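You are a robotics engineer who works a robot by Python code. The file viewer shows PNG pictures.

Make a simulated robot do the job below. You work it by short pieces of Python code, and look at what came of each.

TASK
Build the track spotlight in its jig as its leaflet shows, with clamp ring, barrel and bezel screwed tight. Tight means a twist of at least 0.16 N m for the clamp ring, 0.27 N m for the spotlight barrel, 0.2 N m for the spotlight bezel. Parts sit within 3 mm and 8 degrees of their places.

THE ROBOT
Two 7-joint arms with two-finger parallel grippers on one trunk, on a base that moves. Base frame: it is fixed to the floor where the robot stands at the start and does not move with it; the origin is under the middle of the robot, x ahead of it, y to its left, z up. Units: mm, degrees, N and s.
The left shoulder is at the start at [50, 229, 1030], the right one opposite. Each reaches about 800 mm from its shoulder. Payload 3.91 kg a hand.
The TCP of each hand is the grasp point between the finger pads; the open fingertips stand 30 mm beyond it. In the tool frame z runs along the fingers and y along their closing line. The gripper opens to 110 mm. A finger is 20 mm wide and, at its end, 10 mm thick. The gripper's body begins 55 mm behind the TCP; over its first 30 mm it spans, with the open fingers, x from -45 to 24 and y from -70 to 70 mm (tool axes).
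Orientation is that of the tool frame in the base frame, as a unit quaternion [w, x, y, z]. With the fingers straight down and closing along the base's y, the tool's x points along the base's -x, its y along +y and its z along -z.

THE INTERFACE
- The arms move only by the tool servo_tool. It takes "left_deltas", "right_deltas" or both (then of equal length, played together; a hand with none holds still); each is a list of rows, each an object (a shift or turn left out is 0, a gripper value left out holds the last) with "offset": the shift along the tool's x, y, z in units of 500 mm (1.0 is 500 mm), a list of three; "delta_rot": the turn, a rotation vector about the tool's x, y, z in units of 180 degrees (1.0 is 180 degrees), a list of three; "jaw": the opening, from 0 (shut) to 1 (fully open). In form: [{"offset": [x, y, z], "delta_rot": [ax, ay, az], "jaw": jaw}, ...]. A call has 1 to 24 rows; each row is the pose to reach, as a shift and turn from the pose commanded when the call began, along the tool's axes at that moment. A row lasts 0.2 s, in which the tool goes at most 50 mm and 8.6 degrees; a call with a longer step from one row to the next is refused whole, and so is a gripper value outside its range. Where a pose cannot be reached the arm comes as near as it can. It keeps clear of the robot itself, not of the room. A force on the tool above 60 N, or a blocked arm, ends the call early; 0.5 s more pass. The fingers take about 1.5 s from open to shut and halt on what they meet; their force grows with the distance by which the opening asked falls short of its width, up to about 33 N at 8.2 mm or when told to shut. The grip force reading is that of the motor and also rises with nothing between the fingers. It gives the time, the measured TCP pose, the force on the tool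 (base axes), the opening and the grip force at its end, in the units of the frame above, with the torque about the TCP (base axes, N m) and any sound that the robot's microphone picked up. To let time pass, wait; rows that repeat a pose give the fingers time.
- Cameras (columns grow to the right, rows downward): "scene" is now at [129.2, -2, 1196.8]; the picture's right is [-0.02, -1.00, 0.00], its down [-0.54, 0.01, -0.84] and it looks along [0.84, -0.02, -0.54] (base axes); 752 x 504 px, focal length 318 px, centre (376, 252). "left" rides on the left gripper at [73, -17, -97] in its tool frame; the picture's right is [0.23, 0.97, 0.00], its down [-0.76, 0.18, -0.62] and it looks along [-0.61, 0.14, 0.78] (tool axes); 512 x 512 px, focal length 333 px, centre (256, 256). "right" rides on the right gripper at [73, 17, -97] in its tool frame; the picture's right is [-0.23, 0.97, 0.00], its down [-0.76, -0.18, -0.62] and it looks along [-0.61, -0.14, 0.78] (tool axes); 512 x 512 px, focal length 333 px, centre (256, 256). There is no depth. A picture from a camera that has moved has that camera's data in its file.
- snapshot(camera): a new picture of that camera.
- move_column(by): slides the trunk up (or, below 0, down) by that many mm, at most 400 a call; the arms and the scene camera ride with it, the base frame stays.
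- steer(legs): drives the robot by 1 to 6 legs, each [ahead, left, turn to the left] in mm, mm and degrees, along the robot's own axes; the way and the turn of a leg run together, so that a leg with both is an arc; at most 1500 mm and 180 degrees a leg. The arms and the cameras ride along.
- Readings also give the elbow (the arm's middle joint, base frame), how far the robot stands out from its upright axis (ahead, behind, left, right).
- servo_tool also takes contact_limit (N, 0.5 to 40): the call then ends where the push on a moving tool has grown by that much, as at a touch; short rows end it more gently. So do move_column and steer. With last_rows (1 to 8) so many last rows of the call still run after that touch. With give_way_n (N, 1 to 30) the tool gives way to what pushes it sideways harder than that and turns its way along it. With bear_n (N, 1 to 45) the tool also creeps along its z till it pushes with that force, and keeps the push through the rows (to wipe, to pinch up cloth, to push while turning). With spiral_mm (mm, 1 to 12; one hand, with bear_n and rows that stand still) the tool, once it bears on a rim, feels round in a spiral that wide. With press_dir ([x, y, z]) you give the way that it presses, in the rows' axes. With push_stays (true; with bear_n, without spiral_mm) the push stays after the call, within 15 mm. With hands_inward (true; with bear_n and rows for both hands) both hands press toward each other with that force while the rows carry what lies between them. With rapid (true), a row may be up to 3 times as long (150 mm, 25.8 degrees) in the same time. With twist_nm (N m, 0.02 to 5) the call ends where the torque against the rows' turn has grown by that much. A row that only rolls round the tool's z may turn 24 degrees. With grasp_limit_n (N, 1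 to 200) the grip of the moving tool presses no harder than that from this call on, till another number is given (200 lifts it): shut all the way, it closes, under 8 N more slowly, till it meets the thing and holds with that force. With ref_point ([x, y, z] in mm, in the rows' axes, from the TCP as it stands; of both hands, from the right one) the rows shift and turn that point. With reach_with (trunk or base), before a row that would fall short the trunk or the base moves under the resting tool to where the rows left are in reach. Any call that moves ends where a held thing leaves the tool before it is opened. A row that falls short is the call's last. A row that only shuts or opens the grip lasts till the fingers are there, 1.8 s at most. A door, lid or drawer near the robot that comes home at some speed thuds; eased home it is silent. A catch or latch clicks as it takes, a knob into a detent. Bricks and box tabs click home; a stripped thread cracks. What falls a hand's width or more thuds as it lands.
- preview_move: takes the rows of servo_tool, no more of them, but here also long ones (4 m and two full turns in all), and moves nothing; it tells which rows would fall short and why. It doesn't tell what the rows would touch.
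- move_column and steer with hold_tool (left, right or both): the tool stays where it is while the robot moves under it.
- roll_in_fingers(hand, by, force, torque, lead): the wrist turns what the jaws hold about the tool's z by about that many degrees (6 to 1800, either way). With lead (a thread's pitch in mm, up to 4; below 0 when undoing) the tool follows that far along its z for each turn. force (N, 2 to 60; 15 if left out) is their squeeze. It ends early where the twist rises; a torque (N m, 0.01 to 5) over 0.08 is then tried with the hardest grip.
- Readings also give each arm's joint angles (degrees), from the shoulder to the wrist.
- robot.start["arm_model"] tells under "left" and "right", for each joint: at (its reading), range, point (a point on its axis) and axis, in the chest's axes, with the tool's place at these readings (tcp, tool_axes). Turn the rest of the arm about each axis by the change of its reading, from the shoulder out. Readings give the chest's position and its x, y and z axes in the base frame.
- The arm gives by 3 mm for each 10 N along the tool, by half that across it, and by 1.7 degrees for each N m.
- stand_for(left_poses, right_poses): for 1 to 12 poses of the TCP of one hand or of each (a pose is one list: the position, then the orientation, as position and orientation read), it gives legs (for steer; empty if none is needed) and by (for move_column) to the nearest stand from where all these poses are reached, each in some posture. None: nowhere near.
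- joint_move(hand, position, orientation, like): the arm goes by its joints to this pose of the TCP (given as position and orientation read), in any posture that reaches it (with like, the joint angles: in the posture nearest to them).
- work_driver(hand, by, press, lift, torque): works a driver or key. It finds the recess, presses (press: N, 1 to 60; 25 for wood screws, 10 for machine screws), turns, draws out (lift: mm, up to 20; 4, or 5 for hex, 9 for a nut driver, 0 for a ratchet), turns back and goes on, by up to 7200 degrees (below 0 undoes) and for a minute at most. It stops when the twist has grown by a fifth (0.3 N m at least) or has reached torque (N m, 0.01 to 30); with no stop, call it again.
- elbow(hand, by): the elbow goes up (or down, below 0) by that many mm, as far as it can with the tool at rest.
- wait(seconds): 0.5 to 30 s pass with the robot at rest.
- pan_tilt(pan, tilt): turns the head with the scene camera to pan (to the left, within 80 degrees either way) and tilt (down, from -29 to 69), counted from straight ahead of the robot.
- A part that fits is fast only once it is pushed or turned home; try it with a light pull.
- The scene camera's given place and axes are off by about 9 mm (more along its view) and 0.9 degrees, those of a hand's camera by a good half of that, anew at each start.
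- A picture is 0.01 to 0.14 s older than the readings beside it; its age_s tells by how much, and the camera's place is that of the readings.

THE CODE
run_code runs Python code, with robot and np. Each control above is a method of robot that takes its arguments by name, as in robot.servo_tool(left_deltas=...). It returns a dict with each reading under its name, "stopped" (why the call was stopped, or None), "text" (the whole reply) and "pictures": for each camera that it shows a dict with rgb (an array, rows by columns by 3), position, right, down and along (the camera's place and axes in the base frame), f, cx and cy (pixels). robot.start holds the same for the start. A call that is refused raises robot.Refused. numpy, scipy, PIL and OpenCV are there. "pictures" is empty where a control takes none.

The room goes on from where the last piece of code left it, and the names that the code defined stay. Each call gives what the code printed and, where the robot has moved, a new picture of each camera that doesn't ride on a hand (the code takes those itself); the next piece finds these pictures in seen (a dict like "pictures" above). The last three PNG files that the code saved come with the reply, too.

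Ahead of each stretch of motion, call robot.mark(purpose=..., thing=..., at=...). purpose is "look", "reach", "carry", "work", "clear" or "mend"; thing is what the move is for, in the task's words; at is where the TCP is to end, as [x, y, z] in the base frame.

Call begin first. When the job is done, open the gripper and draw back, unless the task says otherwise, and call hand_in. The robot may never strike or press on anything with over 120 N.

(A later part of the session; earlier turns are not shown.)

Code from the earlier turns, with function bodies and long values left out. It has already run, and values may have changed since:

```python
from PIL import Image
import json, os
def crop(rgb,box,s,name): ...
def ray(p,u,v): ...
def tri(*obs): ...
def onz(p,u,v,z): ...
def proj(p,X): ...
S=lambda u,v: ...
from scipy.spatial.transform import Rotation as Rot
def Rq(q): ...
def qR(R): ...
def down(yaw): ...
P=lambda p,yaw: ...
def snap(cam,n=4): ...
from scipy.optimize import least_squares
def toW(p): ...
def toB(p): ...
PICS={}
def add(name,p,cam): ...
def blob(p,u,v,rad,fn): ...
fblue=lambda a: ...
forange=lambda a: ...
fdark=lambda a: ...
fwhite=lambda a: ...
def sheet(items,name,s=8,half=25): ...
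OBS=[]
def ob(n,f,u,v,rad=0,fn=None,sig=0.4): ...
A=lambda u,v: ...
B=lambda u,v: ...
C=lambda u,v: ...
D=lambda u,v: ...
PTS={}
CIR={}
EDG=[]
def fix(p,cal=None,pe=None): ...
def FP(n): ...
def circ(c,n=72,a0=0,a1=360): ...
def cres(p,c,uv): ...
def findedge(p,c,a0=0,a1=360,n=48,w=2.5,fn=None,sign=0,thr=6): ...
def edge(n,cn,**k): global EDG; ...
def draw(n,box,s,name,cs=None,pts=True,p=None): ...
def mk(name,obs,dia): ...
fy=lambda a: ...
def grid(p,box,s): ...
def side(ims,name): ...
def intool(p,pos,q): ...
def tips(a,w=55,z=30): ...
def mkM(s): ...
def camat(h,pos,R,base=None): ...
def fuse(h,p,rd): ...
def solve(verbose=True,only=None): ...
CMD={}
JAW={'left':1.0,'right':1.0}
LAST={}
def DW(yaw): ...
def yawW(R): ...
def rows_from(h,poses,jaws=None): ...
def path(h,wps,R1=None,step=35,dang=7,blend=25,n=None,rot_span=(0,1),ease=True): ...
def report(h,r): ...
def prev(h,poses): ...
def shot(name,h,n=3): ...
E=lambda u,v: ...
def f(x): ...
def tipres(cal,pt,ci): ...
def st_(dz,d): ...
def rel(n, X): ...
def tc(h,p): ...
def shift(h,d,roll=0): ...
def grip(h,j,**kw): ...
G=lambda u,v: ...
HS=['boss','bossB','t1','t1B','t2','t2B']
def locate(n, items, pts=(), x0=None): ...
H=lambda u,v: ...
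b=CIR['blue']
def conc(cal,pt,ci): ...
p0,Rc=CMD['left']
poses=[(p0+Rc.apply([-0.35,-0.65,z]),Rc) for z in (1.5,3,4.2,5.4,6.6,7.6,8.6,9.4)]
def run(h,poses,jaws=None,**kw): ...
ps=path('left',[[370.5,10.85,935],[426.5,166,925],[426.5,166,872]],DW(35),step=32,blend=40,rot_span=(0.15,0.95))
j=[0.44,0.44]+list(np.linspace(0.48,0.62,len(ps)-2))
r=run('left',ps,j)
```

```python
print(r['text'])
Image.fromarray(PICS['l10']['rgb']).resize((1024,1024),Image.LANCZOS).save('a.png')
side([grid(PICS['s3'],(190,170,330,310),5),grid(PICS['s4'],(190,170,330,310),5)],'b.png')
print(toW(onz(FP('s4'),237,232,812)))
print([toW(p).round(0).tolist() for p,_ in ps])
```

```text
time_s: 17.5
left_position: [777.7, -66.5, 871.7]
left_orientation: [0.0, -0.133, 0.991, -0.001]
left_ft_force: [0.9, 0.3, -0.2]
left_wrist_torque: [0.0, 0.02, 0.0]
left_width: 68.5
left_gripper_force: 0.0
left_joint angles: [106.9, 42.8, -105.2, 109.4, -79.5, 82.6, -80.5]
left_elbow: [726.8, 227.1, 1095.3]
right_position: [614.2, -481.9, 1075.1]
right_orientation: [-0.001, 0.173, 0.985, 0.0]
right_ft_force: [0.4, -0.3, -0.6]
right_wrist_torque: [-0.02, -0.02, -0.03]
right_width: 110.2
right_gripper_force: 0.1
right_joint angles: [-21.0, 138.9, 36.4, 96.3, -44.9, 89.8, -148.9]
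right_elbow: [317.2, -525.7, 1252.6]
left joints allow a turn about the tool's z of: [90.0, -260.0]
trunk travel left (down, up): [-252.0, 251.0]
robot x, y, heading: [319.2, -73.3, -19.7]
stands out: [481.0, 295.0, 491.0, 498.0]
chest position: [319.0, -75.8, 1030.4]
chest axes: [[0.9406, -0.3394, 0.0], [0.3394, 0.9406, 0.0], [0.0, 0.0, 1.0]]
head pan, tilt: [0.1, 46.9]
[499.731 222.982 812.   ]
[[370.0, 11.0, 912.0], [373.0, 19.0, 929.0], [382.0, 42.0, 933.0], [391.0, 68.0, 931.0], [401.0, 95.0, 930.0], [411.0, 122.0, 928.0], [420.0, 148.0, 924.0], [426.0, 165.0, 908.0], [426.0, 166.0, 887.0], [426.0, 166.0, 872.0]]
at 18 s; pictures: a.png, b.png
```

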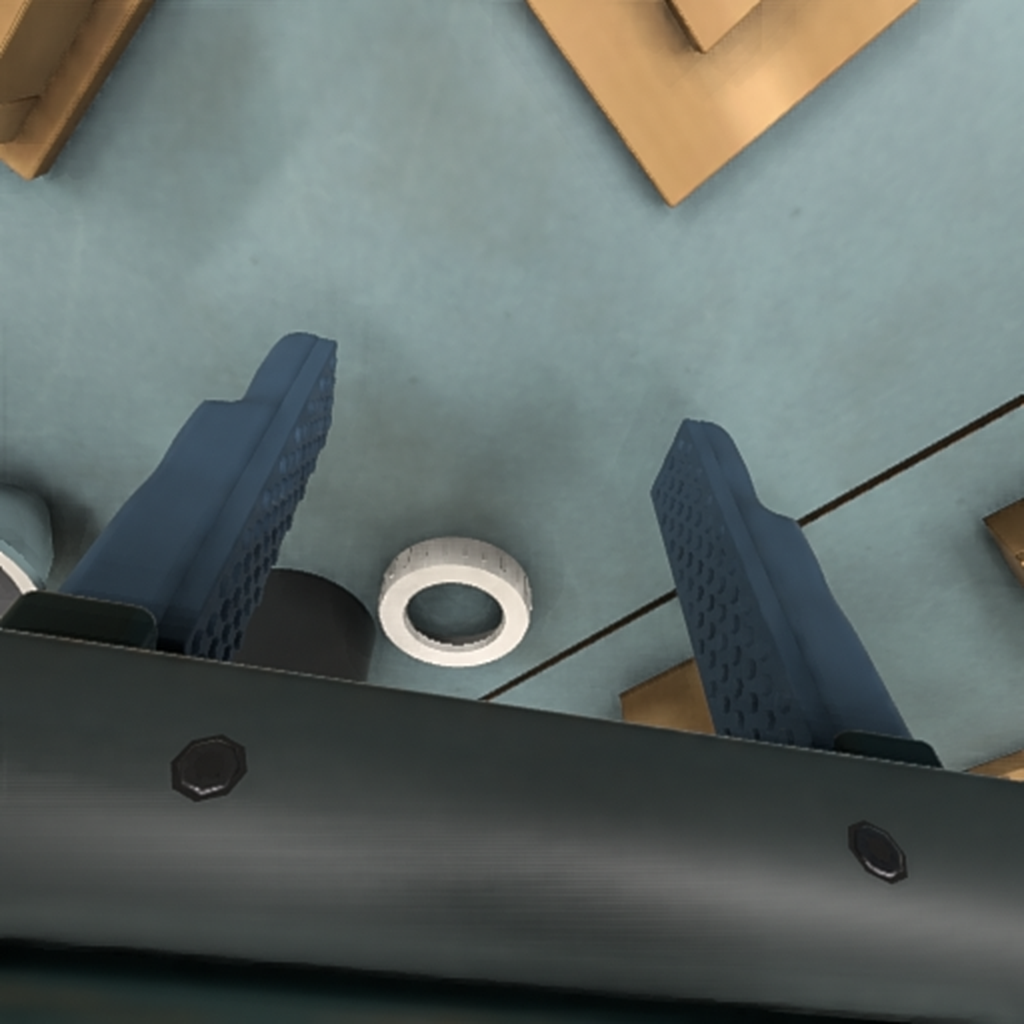

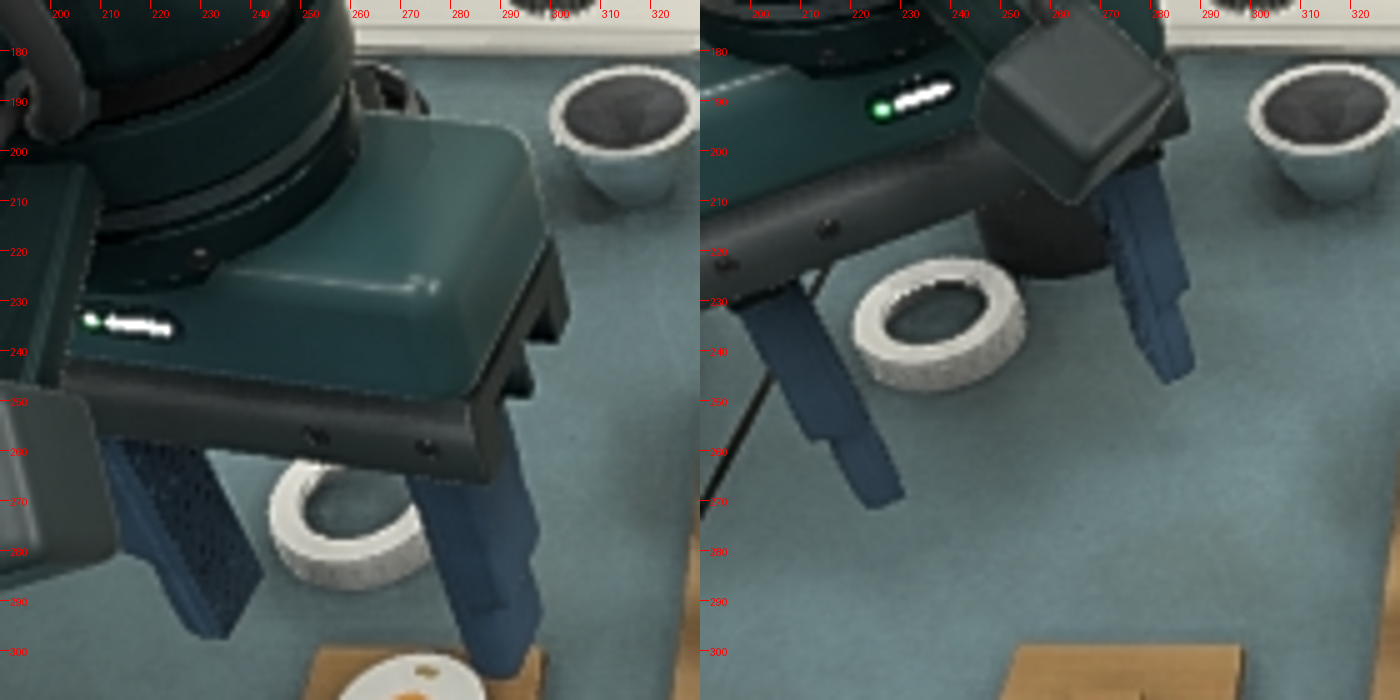

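```python
c=onz(FP('l10'),455/2,612/2,812.1); CIR['ring2O']=np.r_[c,24.1]; CIR['ring2I']=np.r_[c,15.7]; print(toW(c))
ob('l10','pBL',672/2,207/2,sig=0.7)
def fitc(obs,c,free=(0,1)):
    c=np.array(c,float)
    for it in range(3):
        E_=[(FP(n),findedge(FP(n),c,**k)) for n,k in obs]
        def f(x):
            cc=c.copy(); cc[list(free)]=x
            return np.concatenate([cres(p,cc,uv) for p,uv in E_ if len(uv)])
        s=least_squares(f,c[list(free)],loss='soft_l1',f_scale=0.4); c[list(free)]=s.x
    print('fit',toW(c[:3]).round(2),'dia',round(2*c[3],2),'n',[len(e[1]) for e in E_],'rms',np.sqrt(np.mean(s.fun**2)).round(2)); return c
CIR['ring2O']=fitc([('l10',dict(fn=fy,sign=-1,w=3))],CIR['ring2O'])
_=fitc([('s4',dict(fn=fy,sign=-1,w=2))],CIR['ring2O'])
# barrel: bottom rim on the bench, top inner rim
c=CIR['barT'].copy(); c[:3]=toB([551,193,800]); c[3]=28.5
CIR['barB']=fitc([('s2',dict(a0=100,a1=240,fn=fy,sign=1,w=3)),('l2',dict(a0=110,a1=280,fn=fy,sign=1,w=3)),('l10',dict(a0=130,a1=210,fn=fy,sign=1,w=3))],c,free=(0,1,3))
print('driver top',toW(tri((FP('s2'),97,142),(FP('l2'),945/2,515/2))[0]),'driver block',toW(tri((FP('s2'),183,238),(FP('l2'),805/2,323/2))[0]))
bb=CIR['barB']
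cs=[bb,np.r_[bb[:2],846,bb[3]],np.r_[bb[:2],854,25.5],np.r_[bb[:2],854,23],CIR['ring2O']]
ims=[]
for n,box in [('s2',(230,170,290,230)),('l2',(270,185,330,245))]:
    draw(n,box,10,'t.png',cs=cs,pts=False); ims.append(Image.open('t.png').copy())
side(ims,'a.png'); draw('l10',(120,250,290,350),7,'b.png',cs=cs,pts=False)
```

```text
[498.117 220.728 812.1  ]
fit [500.62 222.98 812.1 ] dia 48.2 n [48] rms 0.41
fit [500.17 223.1  812.1 ] dia 48.2 n [47] rms 0.3
fit [556.67 197.49 800.  ] dia 57.79 n [48, 48, 38] rms 0.21
driver top [474.377 322.783 974.236] driver block [442.223 271.568 853.898]
at 18 s; pictures: t.png, a.png, b.png
```

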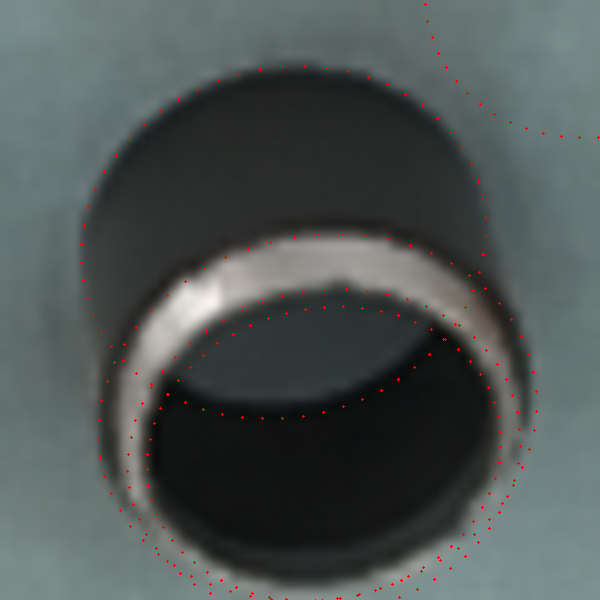

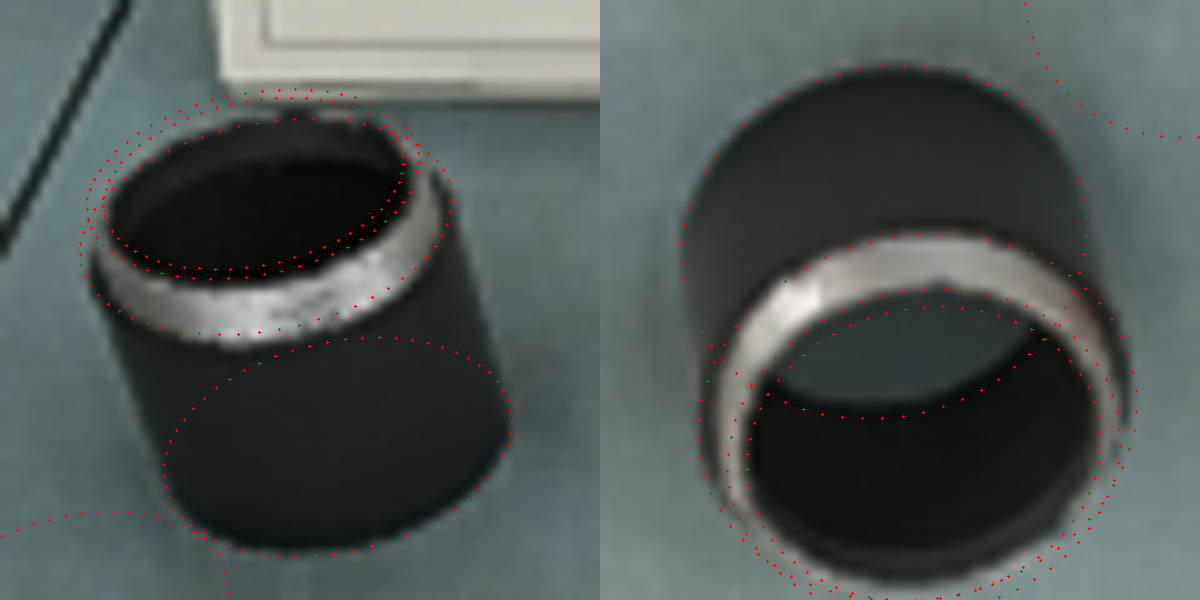

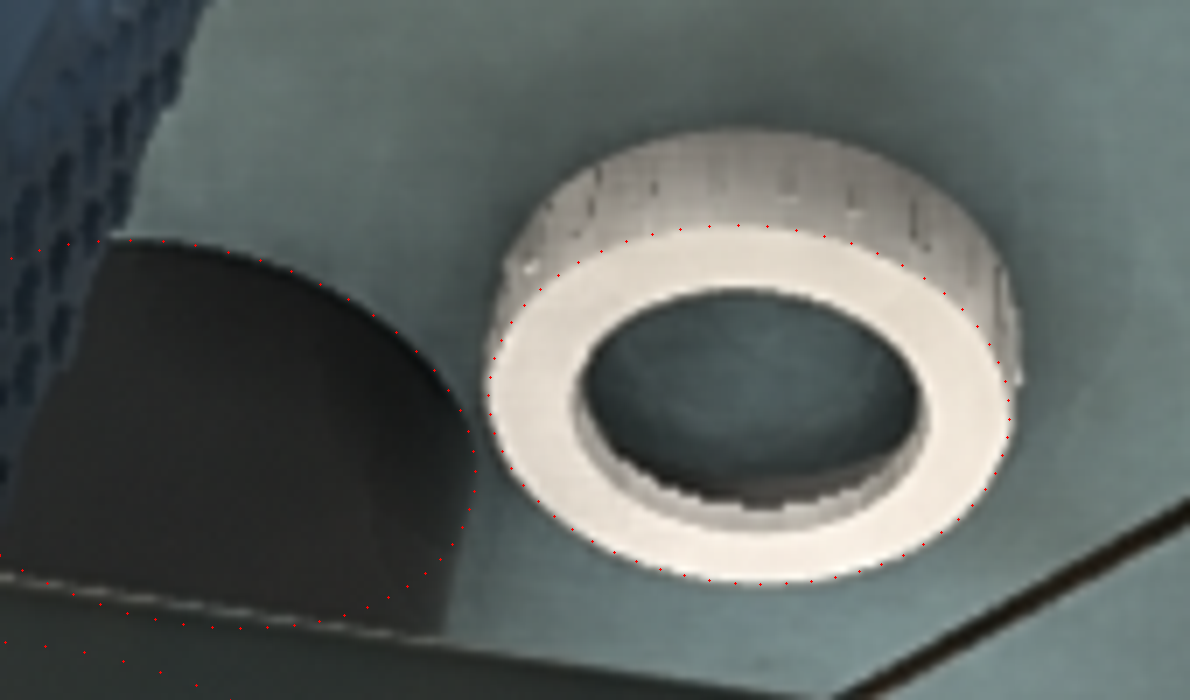

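```python
robot.mark(purpose='reach',thing='clamp ring',at=toB([500.5,223,833]).round(1).tolist())
ps=path('left',[[500.2,222.7,886],[500.2,222.7,862]],DW(-20),step=30,dang=7.5,blend=22,rot_span=(0,0.85))
print(len(ps)); prev('left',ps)
r=run('left',ps,[0.6]*len(ps))
shot('l11','left')
c=fitc([('l11',dict(fn=fy,sign=-1,w=4))],CIR['ring2O']); print(rel('l11',c[:3]))
draw('l11',(140,100,380,340),5,'a.png',cs=[c,CIR['barB']],pts=False)
```

```text
12
every row is in reach
left W [500.4 222.6 861.8] err [ 0.2 -0.1 -0.2] yaw -19.8 roterr [0.   0.23 0.18] F [-0.2 -0.2  0.1] T [0.0, 0.01, 0.03] w 66.3 g 0.0 j [102.0, 43.3, -103.0, 91.9, -81.3, 85.1, -152.6] t 20.5 stop None
   >> left joints allow a turn about the tool's z of: [20.0, -330.0]
l11 raw-cmd [array([ 0.2, -0.1, -0.2]), array([ 1.4,  0.2, -0.5])]
fit [500.44 222.75 812.1 ] dia 48.2 n [47] rms 0.61
[ 0.493 -0.113 49.555]
at 20 s; pictures: scene, a.png
```

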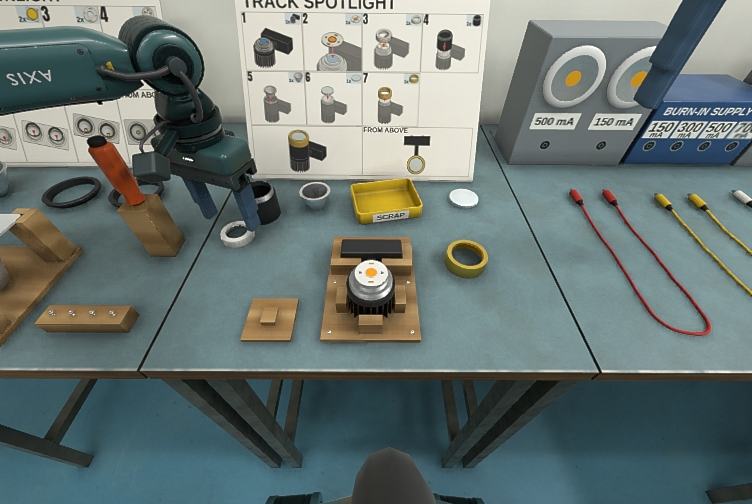

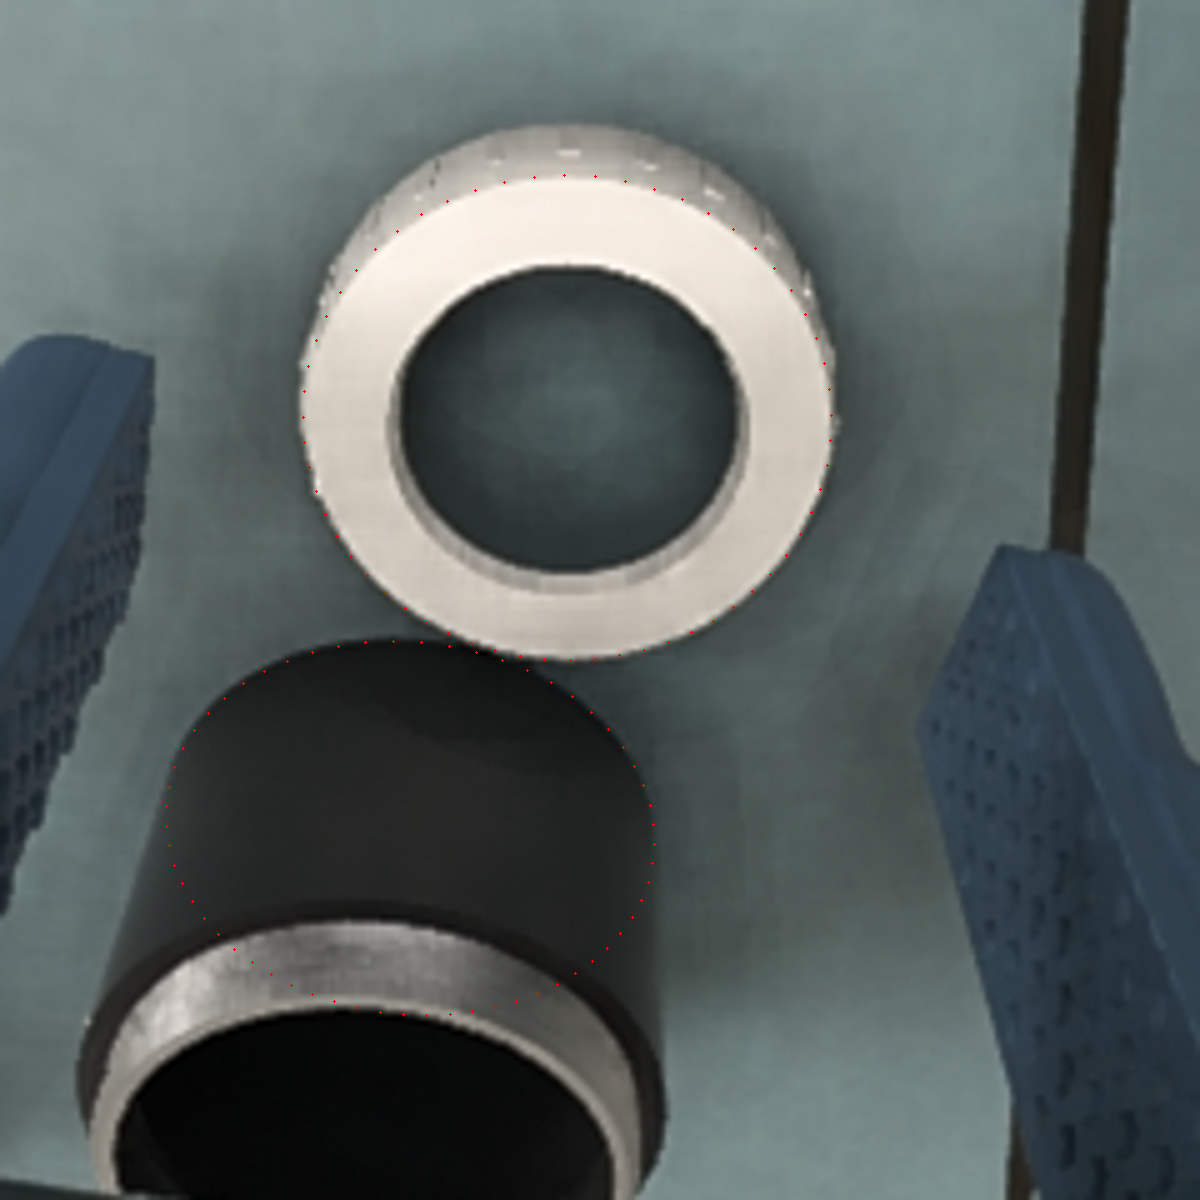

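```python
w,R1=shift('left',[0.4,-0.1,28.6])
ps=path('left',[w],step=12)
r=run('left',ps,list(np.linspace(0.58,0.53,len(ps))))
r=grip('left',0.0,grasp_limit_n=20)
shot('l12','left')
def fitt(p,c,kws,free=(0,1)):
    c=np.array(c,float)
    for it in range(3):
        E_=[findedge(p,c,**k) for k in kws]
        def f(x):
            cc=c.copy(); cc[list(free)]=x
            return np.concatenate([cres(p,cc,uv) for uv in E_ if len(uv)])
        s=least_squares(f,c[list(free)],loss='soft_l1',f_scale=0.4); c[list(free)]=s.x
    print('fit in tool',c[:3].round(2),'dia',round(2*c[3],2),'n',[len(e) for e in E_],'rms',np.sqrt(np.mean(s.fun**2)).round(2)); return c
T=tc('left',PICS['l12'])
c1=fitt(T,[0,0,21,24.0],[dict(fn=fy,sign=-1,w=3,a0=-30,a1=70),dict(fn=fy,sign=-1,w=3,a0=140,a1=260)],free=(0,1,3))
c2=fitt(T,[0,0,21,16.0],[dict(fn=fy,sign=1,w=3,a0=-70,a1=100)],free=(0,1,3))
draw('l12',(140,100,380,340),5,'a.png',cs=[c1,c2],pts=False,p=T)
```

```text
left W [499.7 223.8 833.1] err [-0.1  1.1 -0.3] yaw -19.8 roterr [0.   0.23 0.18] F [-0.3  0.8  0.2] T [0.02, 0.02, -0.02] w 58.6 g 0.1 j [99.1, 43.4, -103.9, 92.4, -83.6, 82.2, -152.1] t 21.7 stop None
   >> left joints allow a turn about the tool's z of: [20.0, -330.0]
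left W [499.6 223.8 833. ] err [-0.2  1.  -0.4] yaw -19.8 roterr [0.   0.23 0.18] F [1.2 1.2 0.9] T [-0.01, 0.0, -0.04] w 48.3 g 18.9 j [99.1, 43.5, -103.9, 92.4, -83.6, 82.2, -152.1] t 22.4 stop None
   >> left joints allow a turn about the tool's z of: [20.0, -330.0]
l12 raw-cmd [array([-0.2,  1. , -0.4]), array([-0.9,  0.3, -1.3])]
fit in tool [-0.71 -0.11 21.  ] dia 47.81 n [48, 48] rms 0.13
fit in tool [-0.11 -0.21 21.  ] dia 31.92 n [48] rms 0.5
at 22 s; pictures: scene, a.png
```

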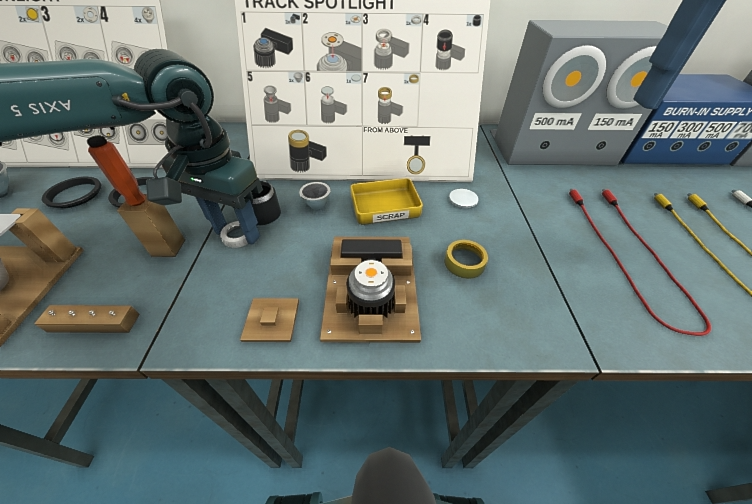

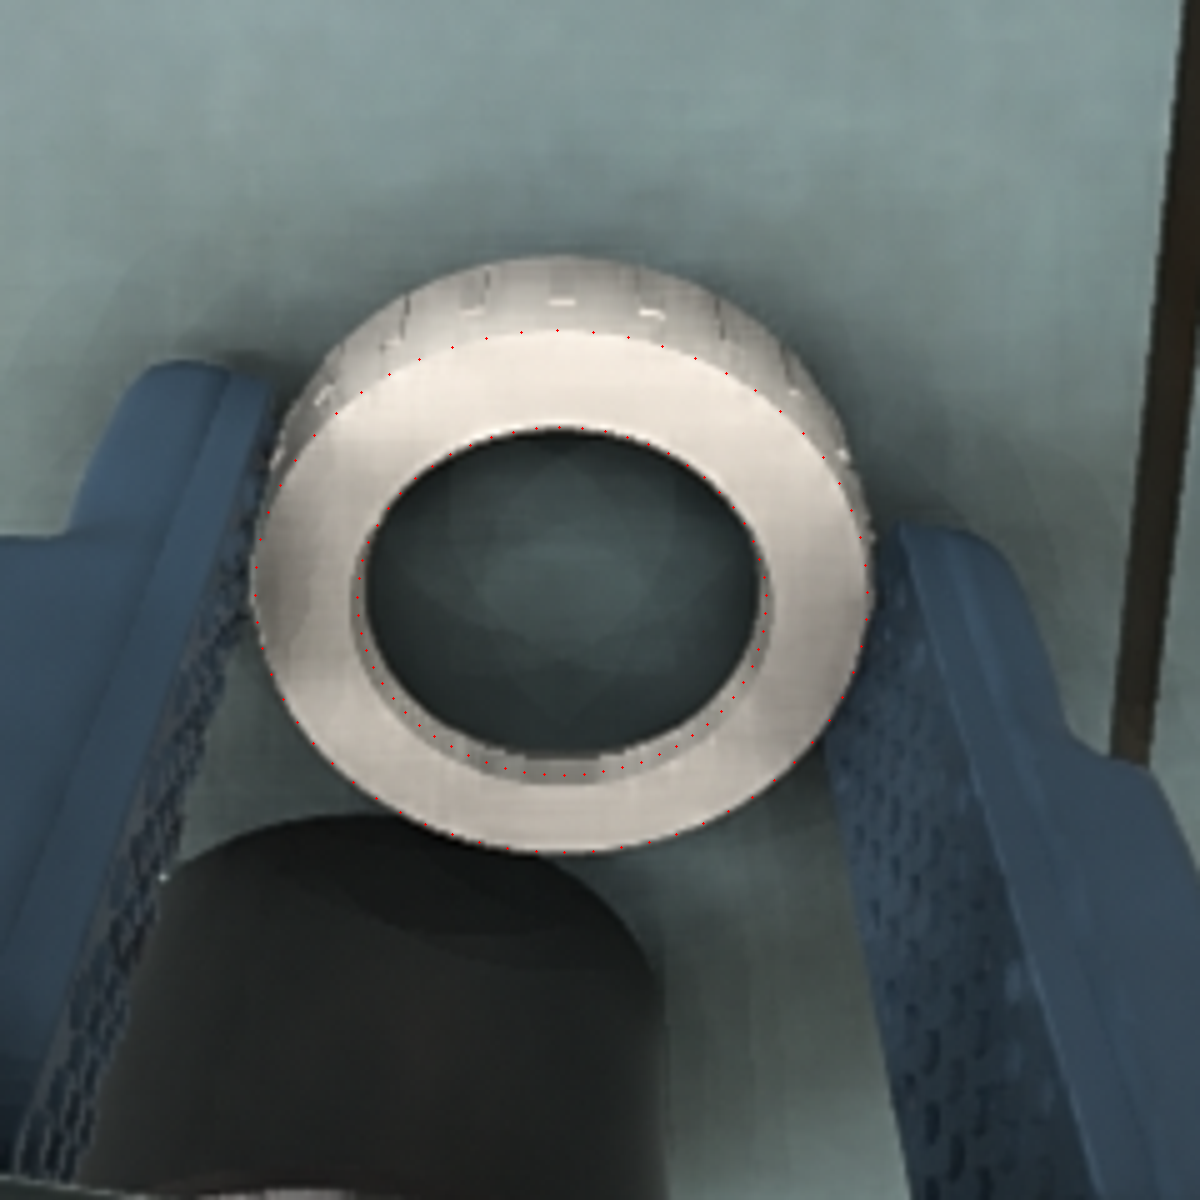

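```python
cb=fitt(T,[-0.7,-0.1,33,24.0],[dict(fn=fy,sign=-1,w=3,a0=-20,a1=60)],free=(2,))
AX=CIR['blue'][:3].copy()
def over(off,R,z):
    p=AX-R.apply([off[0],off[1],0]); p[2]=z; return toW(p)
robot.mark(purpose='carry',thing='clamp ring',at=[round(AX[0],1),round(AX[1],1),898.0])
R1=DW(70); w=over([-0.8,-0.1],R1,912)
ps=path('left',[[500,222.7,925],[w[0],w[1],940],w],R1,step=34,dang=8.2,blend=40,rot_span=(0.12,0.95))
print(len(ps)); prev('left',ps)
r=run('left',ps)
shot('l13','left')
draw('l13',(100,20,420,340),4,'a.png',cs=[CIR[k] for k in('t2','t2B')],pts=False)
```

```text
fit in tool [-0.7 -0.1 34.8] dia 48.0 n [48] rms 0.51
17
every row is in reach
left W [369.8   9.9 911.9] err [-0.  -0.2 -0.1] yaw 69.9 roterr [-0.16  0.   -0.15] F [-0.4 -0.  -0.6] T [0.02, -0.01, -0.02] w 48.4 g 18.3 j [114.4, 17.2, -102.9, 107.1, -69.0, 78.5, -25.0] t 26.2 stop None
   >> left joints allow a turn about the tool's z of: [150.0, -240.0]
l13 raw-cmd [array([-0. , -0.2, -0.1]), array([ 0.3, -0. , -0.1])]
at 26 s; pictures: scene, a.png
```

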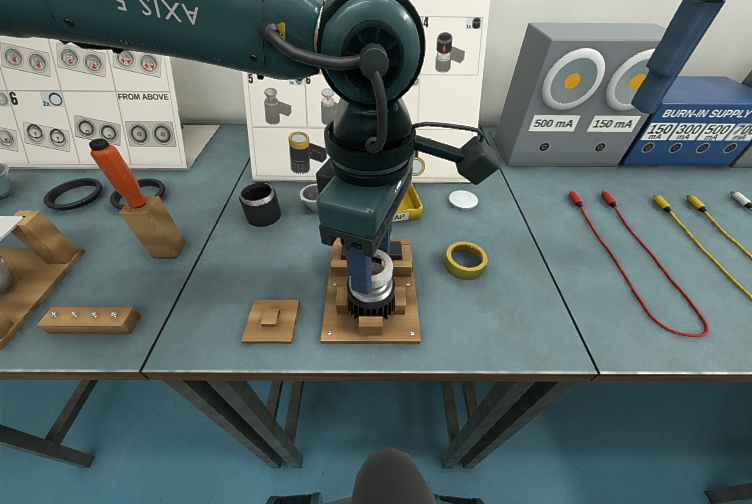

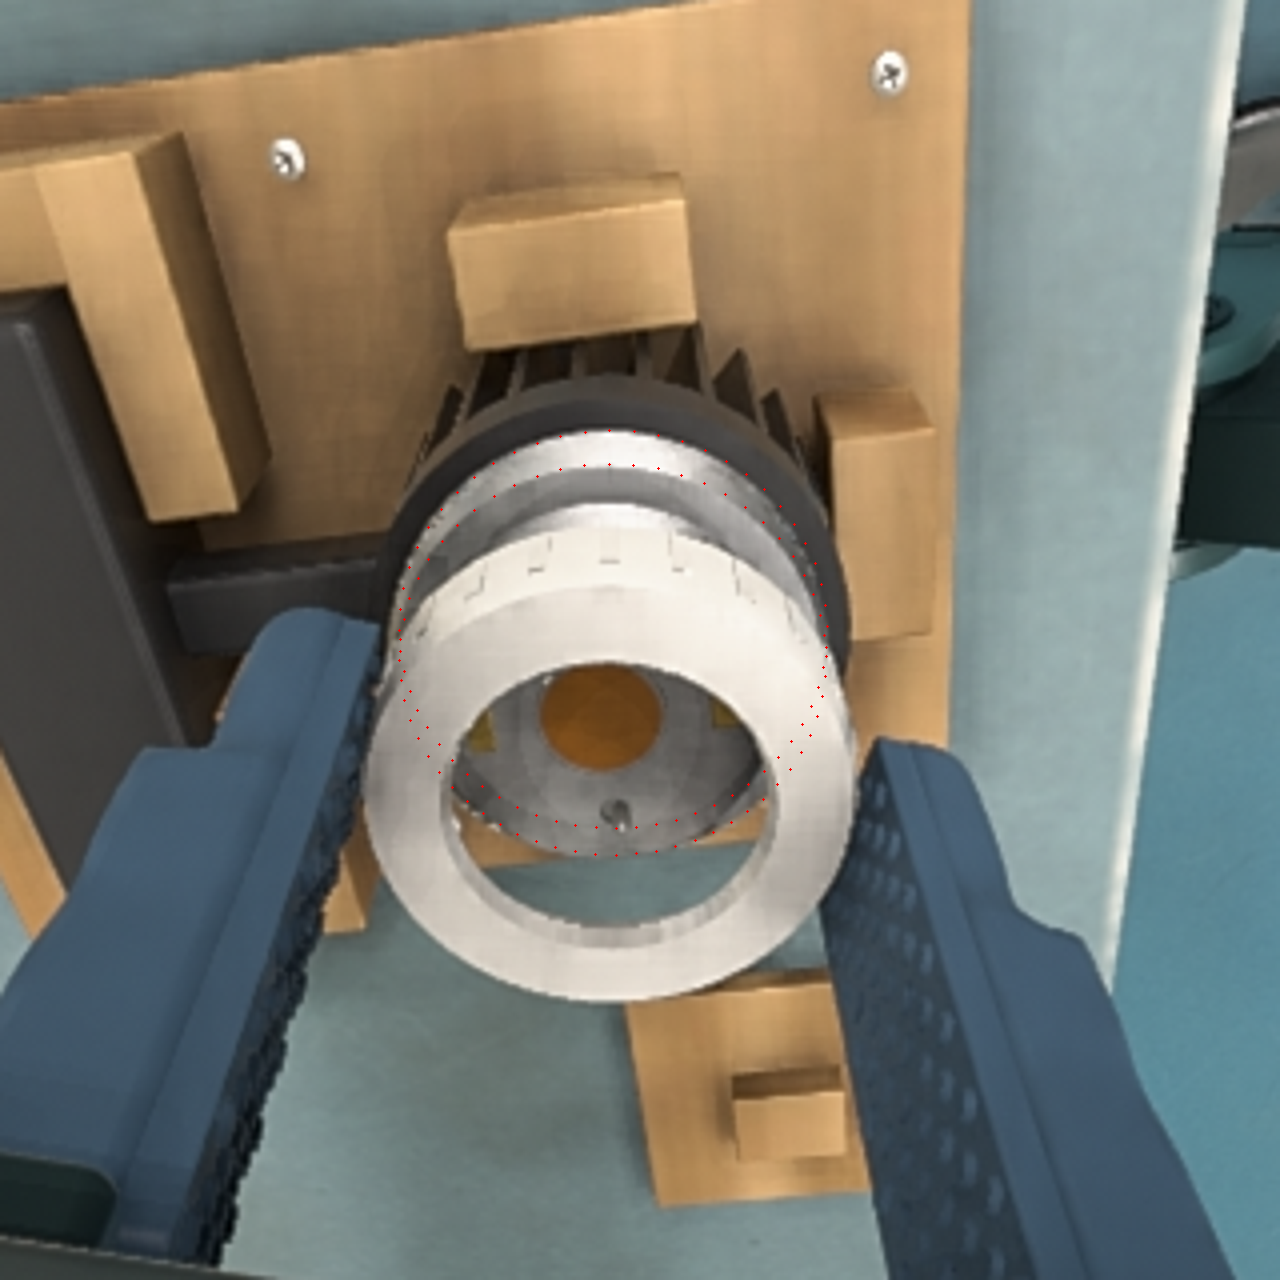

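```python
def screws(n,names):
    pts=[]
    for a in names:
        uv=proj(FP(n),PTS[a]); pts.append((a,np.array(blob(PICS[n],*uv,8,fwhite)))); print(a,uv.round(1),pts[-1][1].round(1))
    return pts
pts=screws('l13',['jBR','jFR'])
locate('l13',[('t2B',dict(a0=200,a1=310,sign=-1,w=2.5)),('t2',dict(a0=225,a1=290,w=2.0,thr=3))],pts)
ax=rel('l13',AX); print(ax)
T=tc('left',PICS['l13'])
c1=fitt(T,[-0.7,-0.1,21,23.9],[dict(fn=fy,sign=-1,w=2,a0=140,a1=260)],free=(0,1))
```

```text
jBR [173.9  58.9] [172.4  58.7]
jFR [324.2  37.5] [322.9  37.3]
l13 [ 0.48 -0.55  0.57 -0.04  0.02  0.03] [47, 48] cost 4.1
[-1.113 -0.427 42.412]
fit in tool [-0.64 -0.13 21.  ] dia 47.8 n [48] rms 0.11
at 26 s; pictures: none, as the robot has not moved
```

```python
p0,Rc=CMD['left']
poses=[(p0+Rc.apply([-0.3,-0.3,z]),Rc) for z in (3,6,8.5,10,11.2,12.4,13.6,14.8,16,17)]
r=run('left',poses,contact_limit=4)
shot('l14','left')
pts=screws('l14',['jBR','jFR'])
locate('l14',[('t2B',dict(a0=200,a1=310,sign=-1,w=2.5))],pts); print(rel('l14',AX))
draw('l14',(140,80,380,320),5,'a.png',cs=[CIR[k] for k in('t2B',)],pts=False)
```

```text
left W [370.6  10.3 897.8] err [0.4 0.1 2.8] yaw 69.9 roterr [ 0.    0.   -0.15] F [0.4 0.  0.4] T [0.06, 0.0, 0.0] w 48.4 g 17.9 j [113.9, 16.8, -104.9, 107.3, -69.8, 76.5, -25.1] t 28.9 stop stopped in row 10 (left hand): the force on the tool changed by as much as was asked; the commanded pose now lies on the row's line, as far along as the tool got
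   >> left joints allow a turn about the tool's z of: [150.0, -240.0]
   >> stopped in row 10 (left hand): the force on the tool changed by as much as was asked; the commanded pose now lies on the row's line, as far along as the tool got
l14 raw-cmd [array([0.4, 0.1, 0. ]), array([1.7, 0.9, 0.8])]
jBR [170.1  60.6] [168.4  62.5]
jFR [331.8  37.5] [329.9  39.1]
l14 [ 1.39 -1.37  0.2  -0.04 -0.01 -0.11] [47] cost 5.9
[-0.874 -0.088 28.517]
at 29 s; pictures: scene, a.png
```

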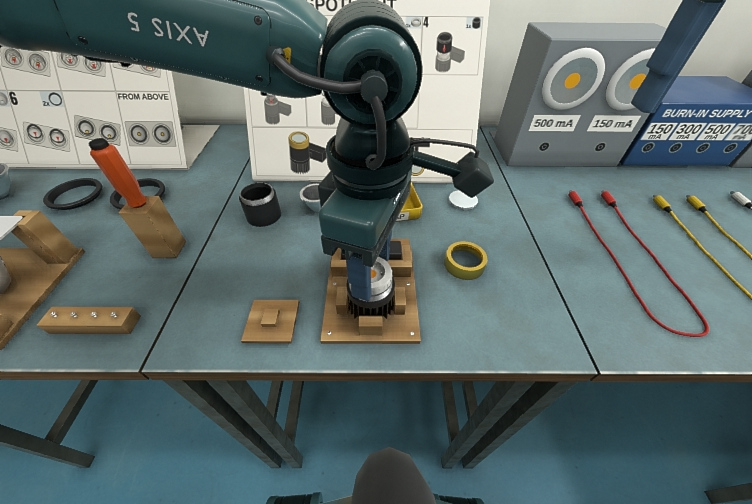

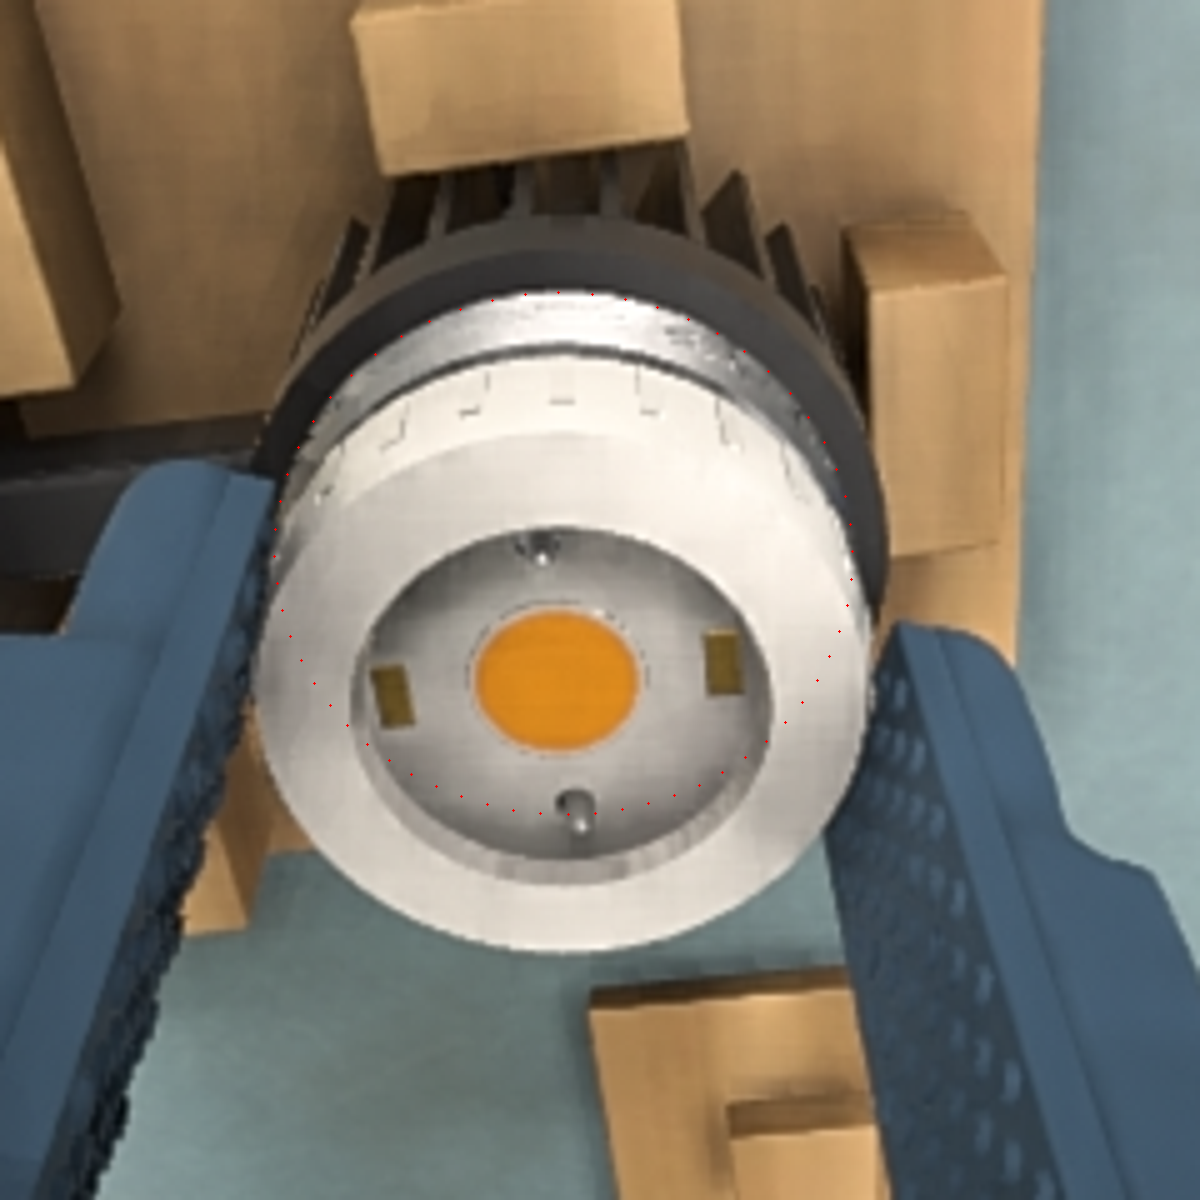

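```python
robot.mark(purpose='work',thing='clamp ring',at=[round(AX[0],1),round(AX[1],1),894.5])
def stroke(h,deg,ref,step=18,dz=0,**kw):
    n=int(np.ceil(abs(deg)/step)); rows=[{'delta_rot':[0,0,deg*(i+1)/n/180],'offset':[0,0,dz*(i+1)/n/500]} for i in range(n)]
    p0,R0_=CMD[h]; c=p0+R0_.apply([ref[0],ref[1],0])
    if any(ref): kw['ref_point']=[ref[0],ref[1],0]
    r=robot.servo_tool(**{h+'_deltas':rows},**kw); LAST['r']=r
    y=yawW(Rq(r[h+'_orientation'])); R=DW(y) if r['stopped'] else R0_*Rot.from_euler('z',deg,degrees=True)
    p=c-R.apply([ref[0],ref[1],0]); p[2]=r[h+'_position'][2]; CMD[h]=(p,R); report(h,r); return r
r=stroke('left',140,[-0.8,-0.1],bear_n=4,twist_nm=0.12)
shot('l15','left')
pts=screws('l15',['jBL','jFL'])
draw('l15',(100,20,420,340),4,'a.png',cs=[CIR[k] for k in('t2B',)],pts=False)
```

```text
left W [369.8  12.7 898. ] err [-0.7  0.9  0. ] yaw -69.9 roterr [ 0.1  -0.05  0.12] F [-0.2  1.3  2.7] T [0.05, -0.03, 0.03] w 48.4 g 18.1 j [101.2, 18.6, -91.6, 107.4, -79.3, 88.8, -161.2] t 30.9 stop None
   >> left joints allow a turn about the tool's z of: [10.0, -360.0]
l15 raw-cmd [array([-0.7,  0.9,  0. ]), array([-0.2,  0.9, -1.5])]
jBL [361.1 116.9] [362.7 114.2]
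jFL [235.4  18.5] [237.   15.4]
at 31 s; pictures: scene, a.png
```

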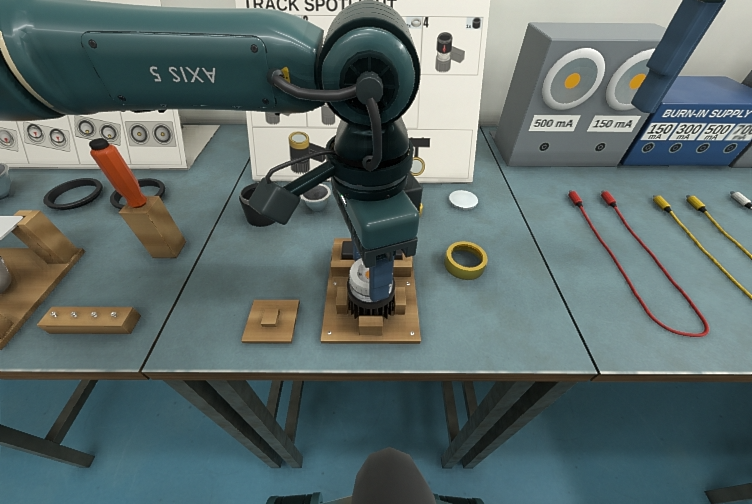

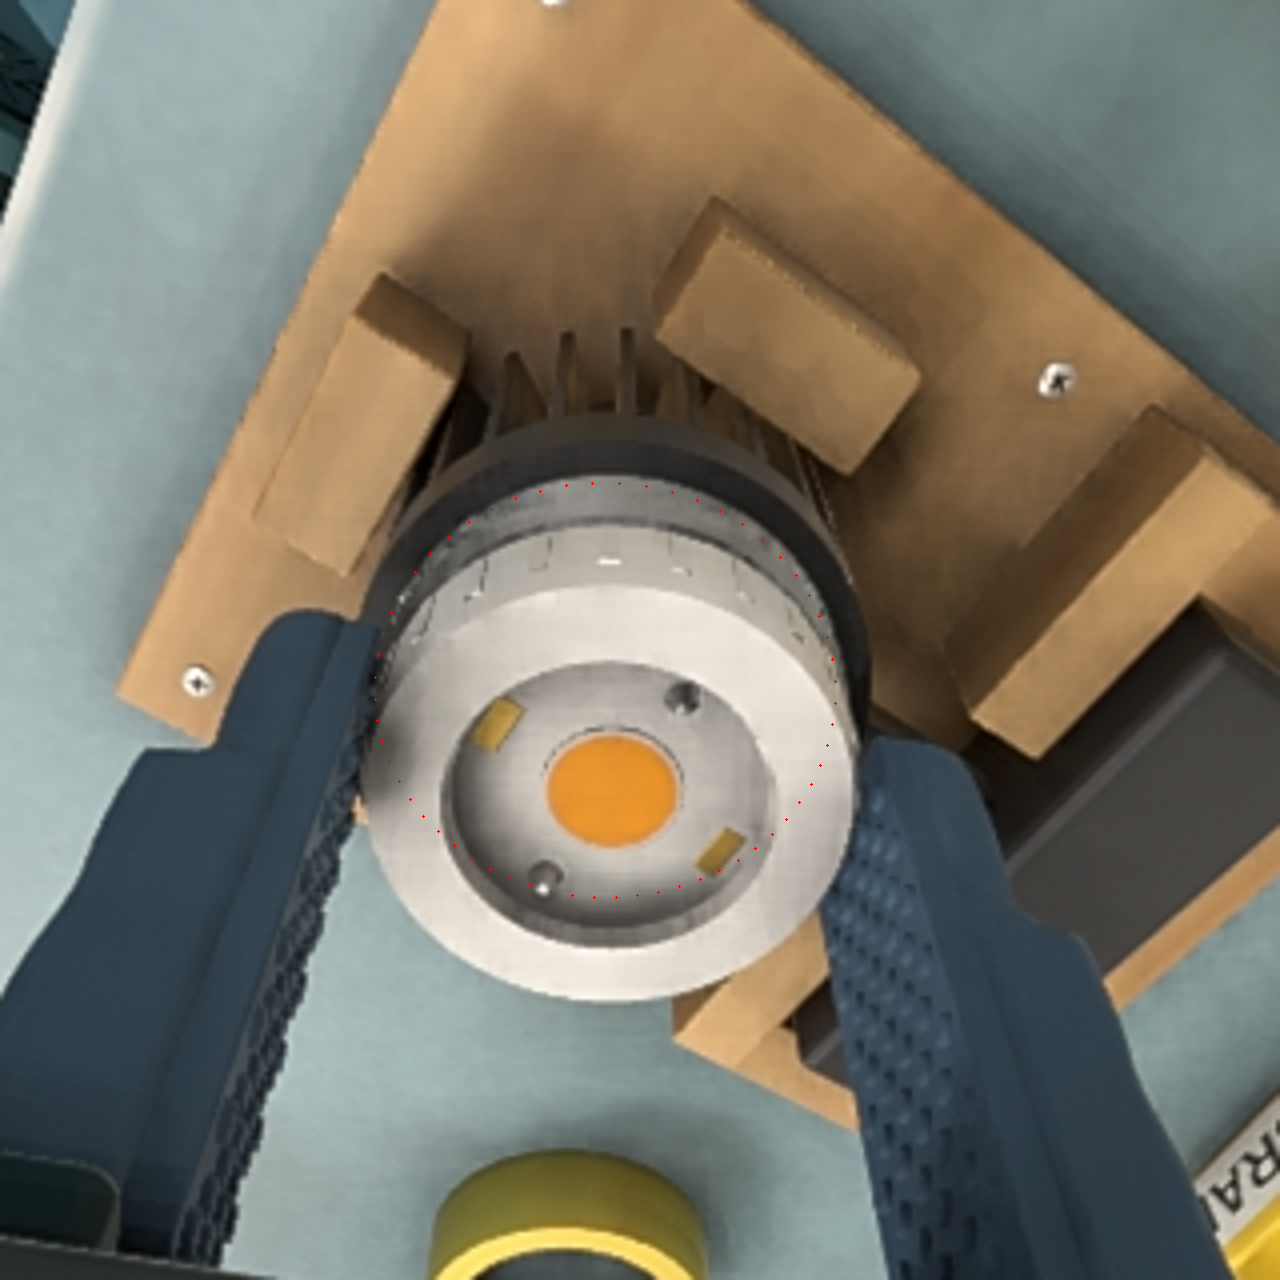

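```python
def regrip_back(h,deg,off,jaw):
    p0,R0_=CMD[h]; p1=p0+R0_.apply([off[0],off[1],off[2] if len(off)>2 else 0])
    r=grip(h,jaw)
    n=int(np.ceil(abs(deg)/23)); poses=[(p1,R0_*Rot.from_euler('z',-6,degrees=True))]+[(p1,R0_*Rot.from_euler('z',-6-(deg-6)*(i+1)/n,degrees=True)) for i in range(n)]
    return run(h,poses)
r=regrip_back('left',120,[-0.8,-0.1],0.52)
shot('l16','left')
def roll(h,**kw):
    r=robot.roll_in_fingers(hand=h,**kw); LAST['r']=r
    p=CMD[h][0].copy(); p[2]=r[h+'_position'][2]; CMD[h]=(p,DW(yawW(Rq(r[h+'_orientation'])))); report(h,r); return r
r=roll('left',by=720,force=15,torque=0.22,lead=1.2)
shot('l17','left')
ims=[]
for n in('l16','l17'):
    draw(n,(170,110,340,290),4,'t.png',cs=[CIR[k] for k in('t2B',)],pts=False); ims.append(Image.open('t.png').copy())
os.remove('t.png'); side(ims,'a.png')
```

```text
left W [369.7  11.8 895.4] err [-0.7  0.1 -2.6] yaw -69.9 roterr [ 0.1  -0.05  0.12] F [-1.   0.1  0.7] T [-0.01, 0.01, -0.02] w 57.5 g 0.0 j [101.2, 18.6, -91.7, 107.5, -79.4, 88.7, -161.3] t 31.5 stop None
   >> left joints allow a turn about the tool's z of: [10.0, -360.0]
left W [371.4  10.8 895.6] err [ 0.8 -0.2 -2.4] yaw 50.1 roterr [0.06 0.32 0.07] F [-0.1 -0.1  0.6] T [0.0, 0.0, -0.03] w 57.5 g 0.1 j [108.8, 17.6, -99.9, 106.9, -73.6, 81.3, -43.2] t 33.3 stop None
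   >> left joints allow a turn about the tool's z of: [130.0, -260.0]
l16 raw-cmd [array([ 0.8, -0.2, -2.4]), array([ 1.6, -0.8, -2.5])]
left W [371.3   9.8 893.4] err [ 0.7 -1.2  0. ] yaw 49.2 roterr [-0.17  0.44  0.  ] F [-1.   0.5 -1.1] T [0.0, 0.04, -0.01] w 72.9 g 0.0 j [91.9, 18.1, -82.6, 106.9, -85.5, 97.0, -41.4] t 83.6 stop None
   >> fingers rolled: 720.0
   >> strokes: 6
l17 raw-cmd [array([ 0.7, -1.2,  0. ]), array([ 1.6, -0.3, -0.3])]
at 84 s; pictures: scene, a.png
```

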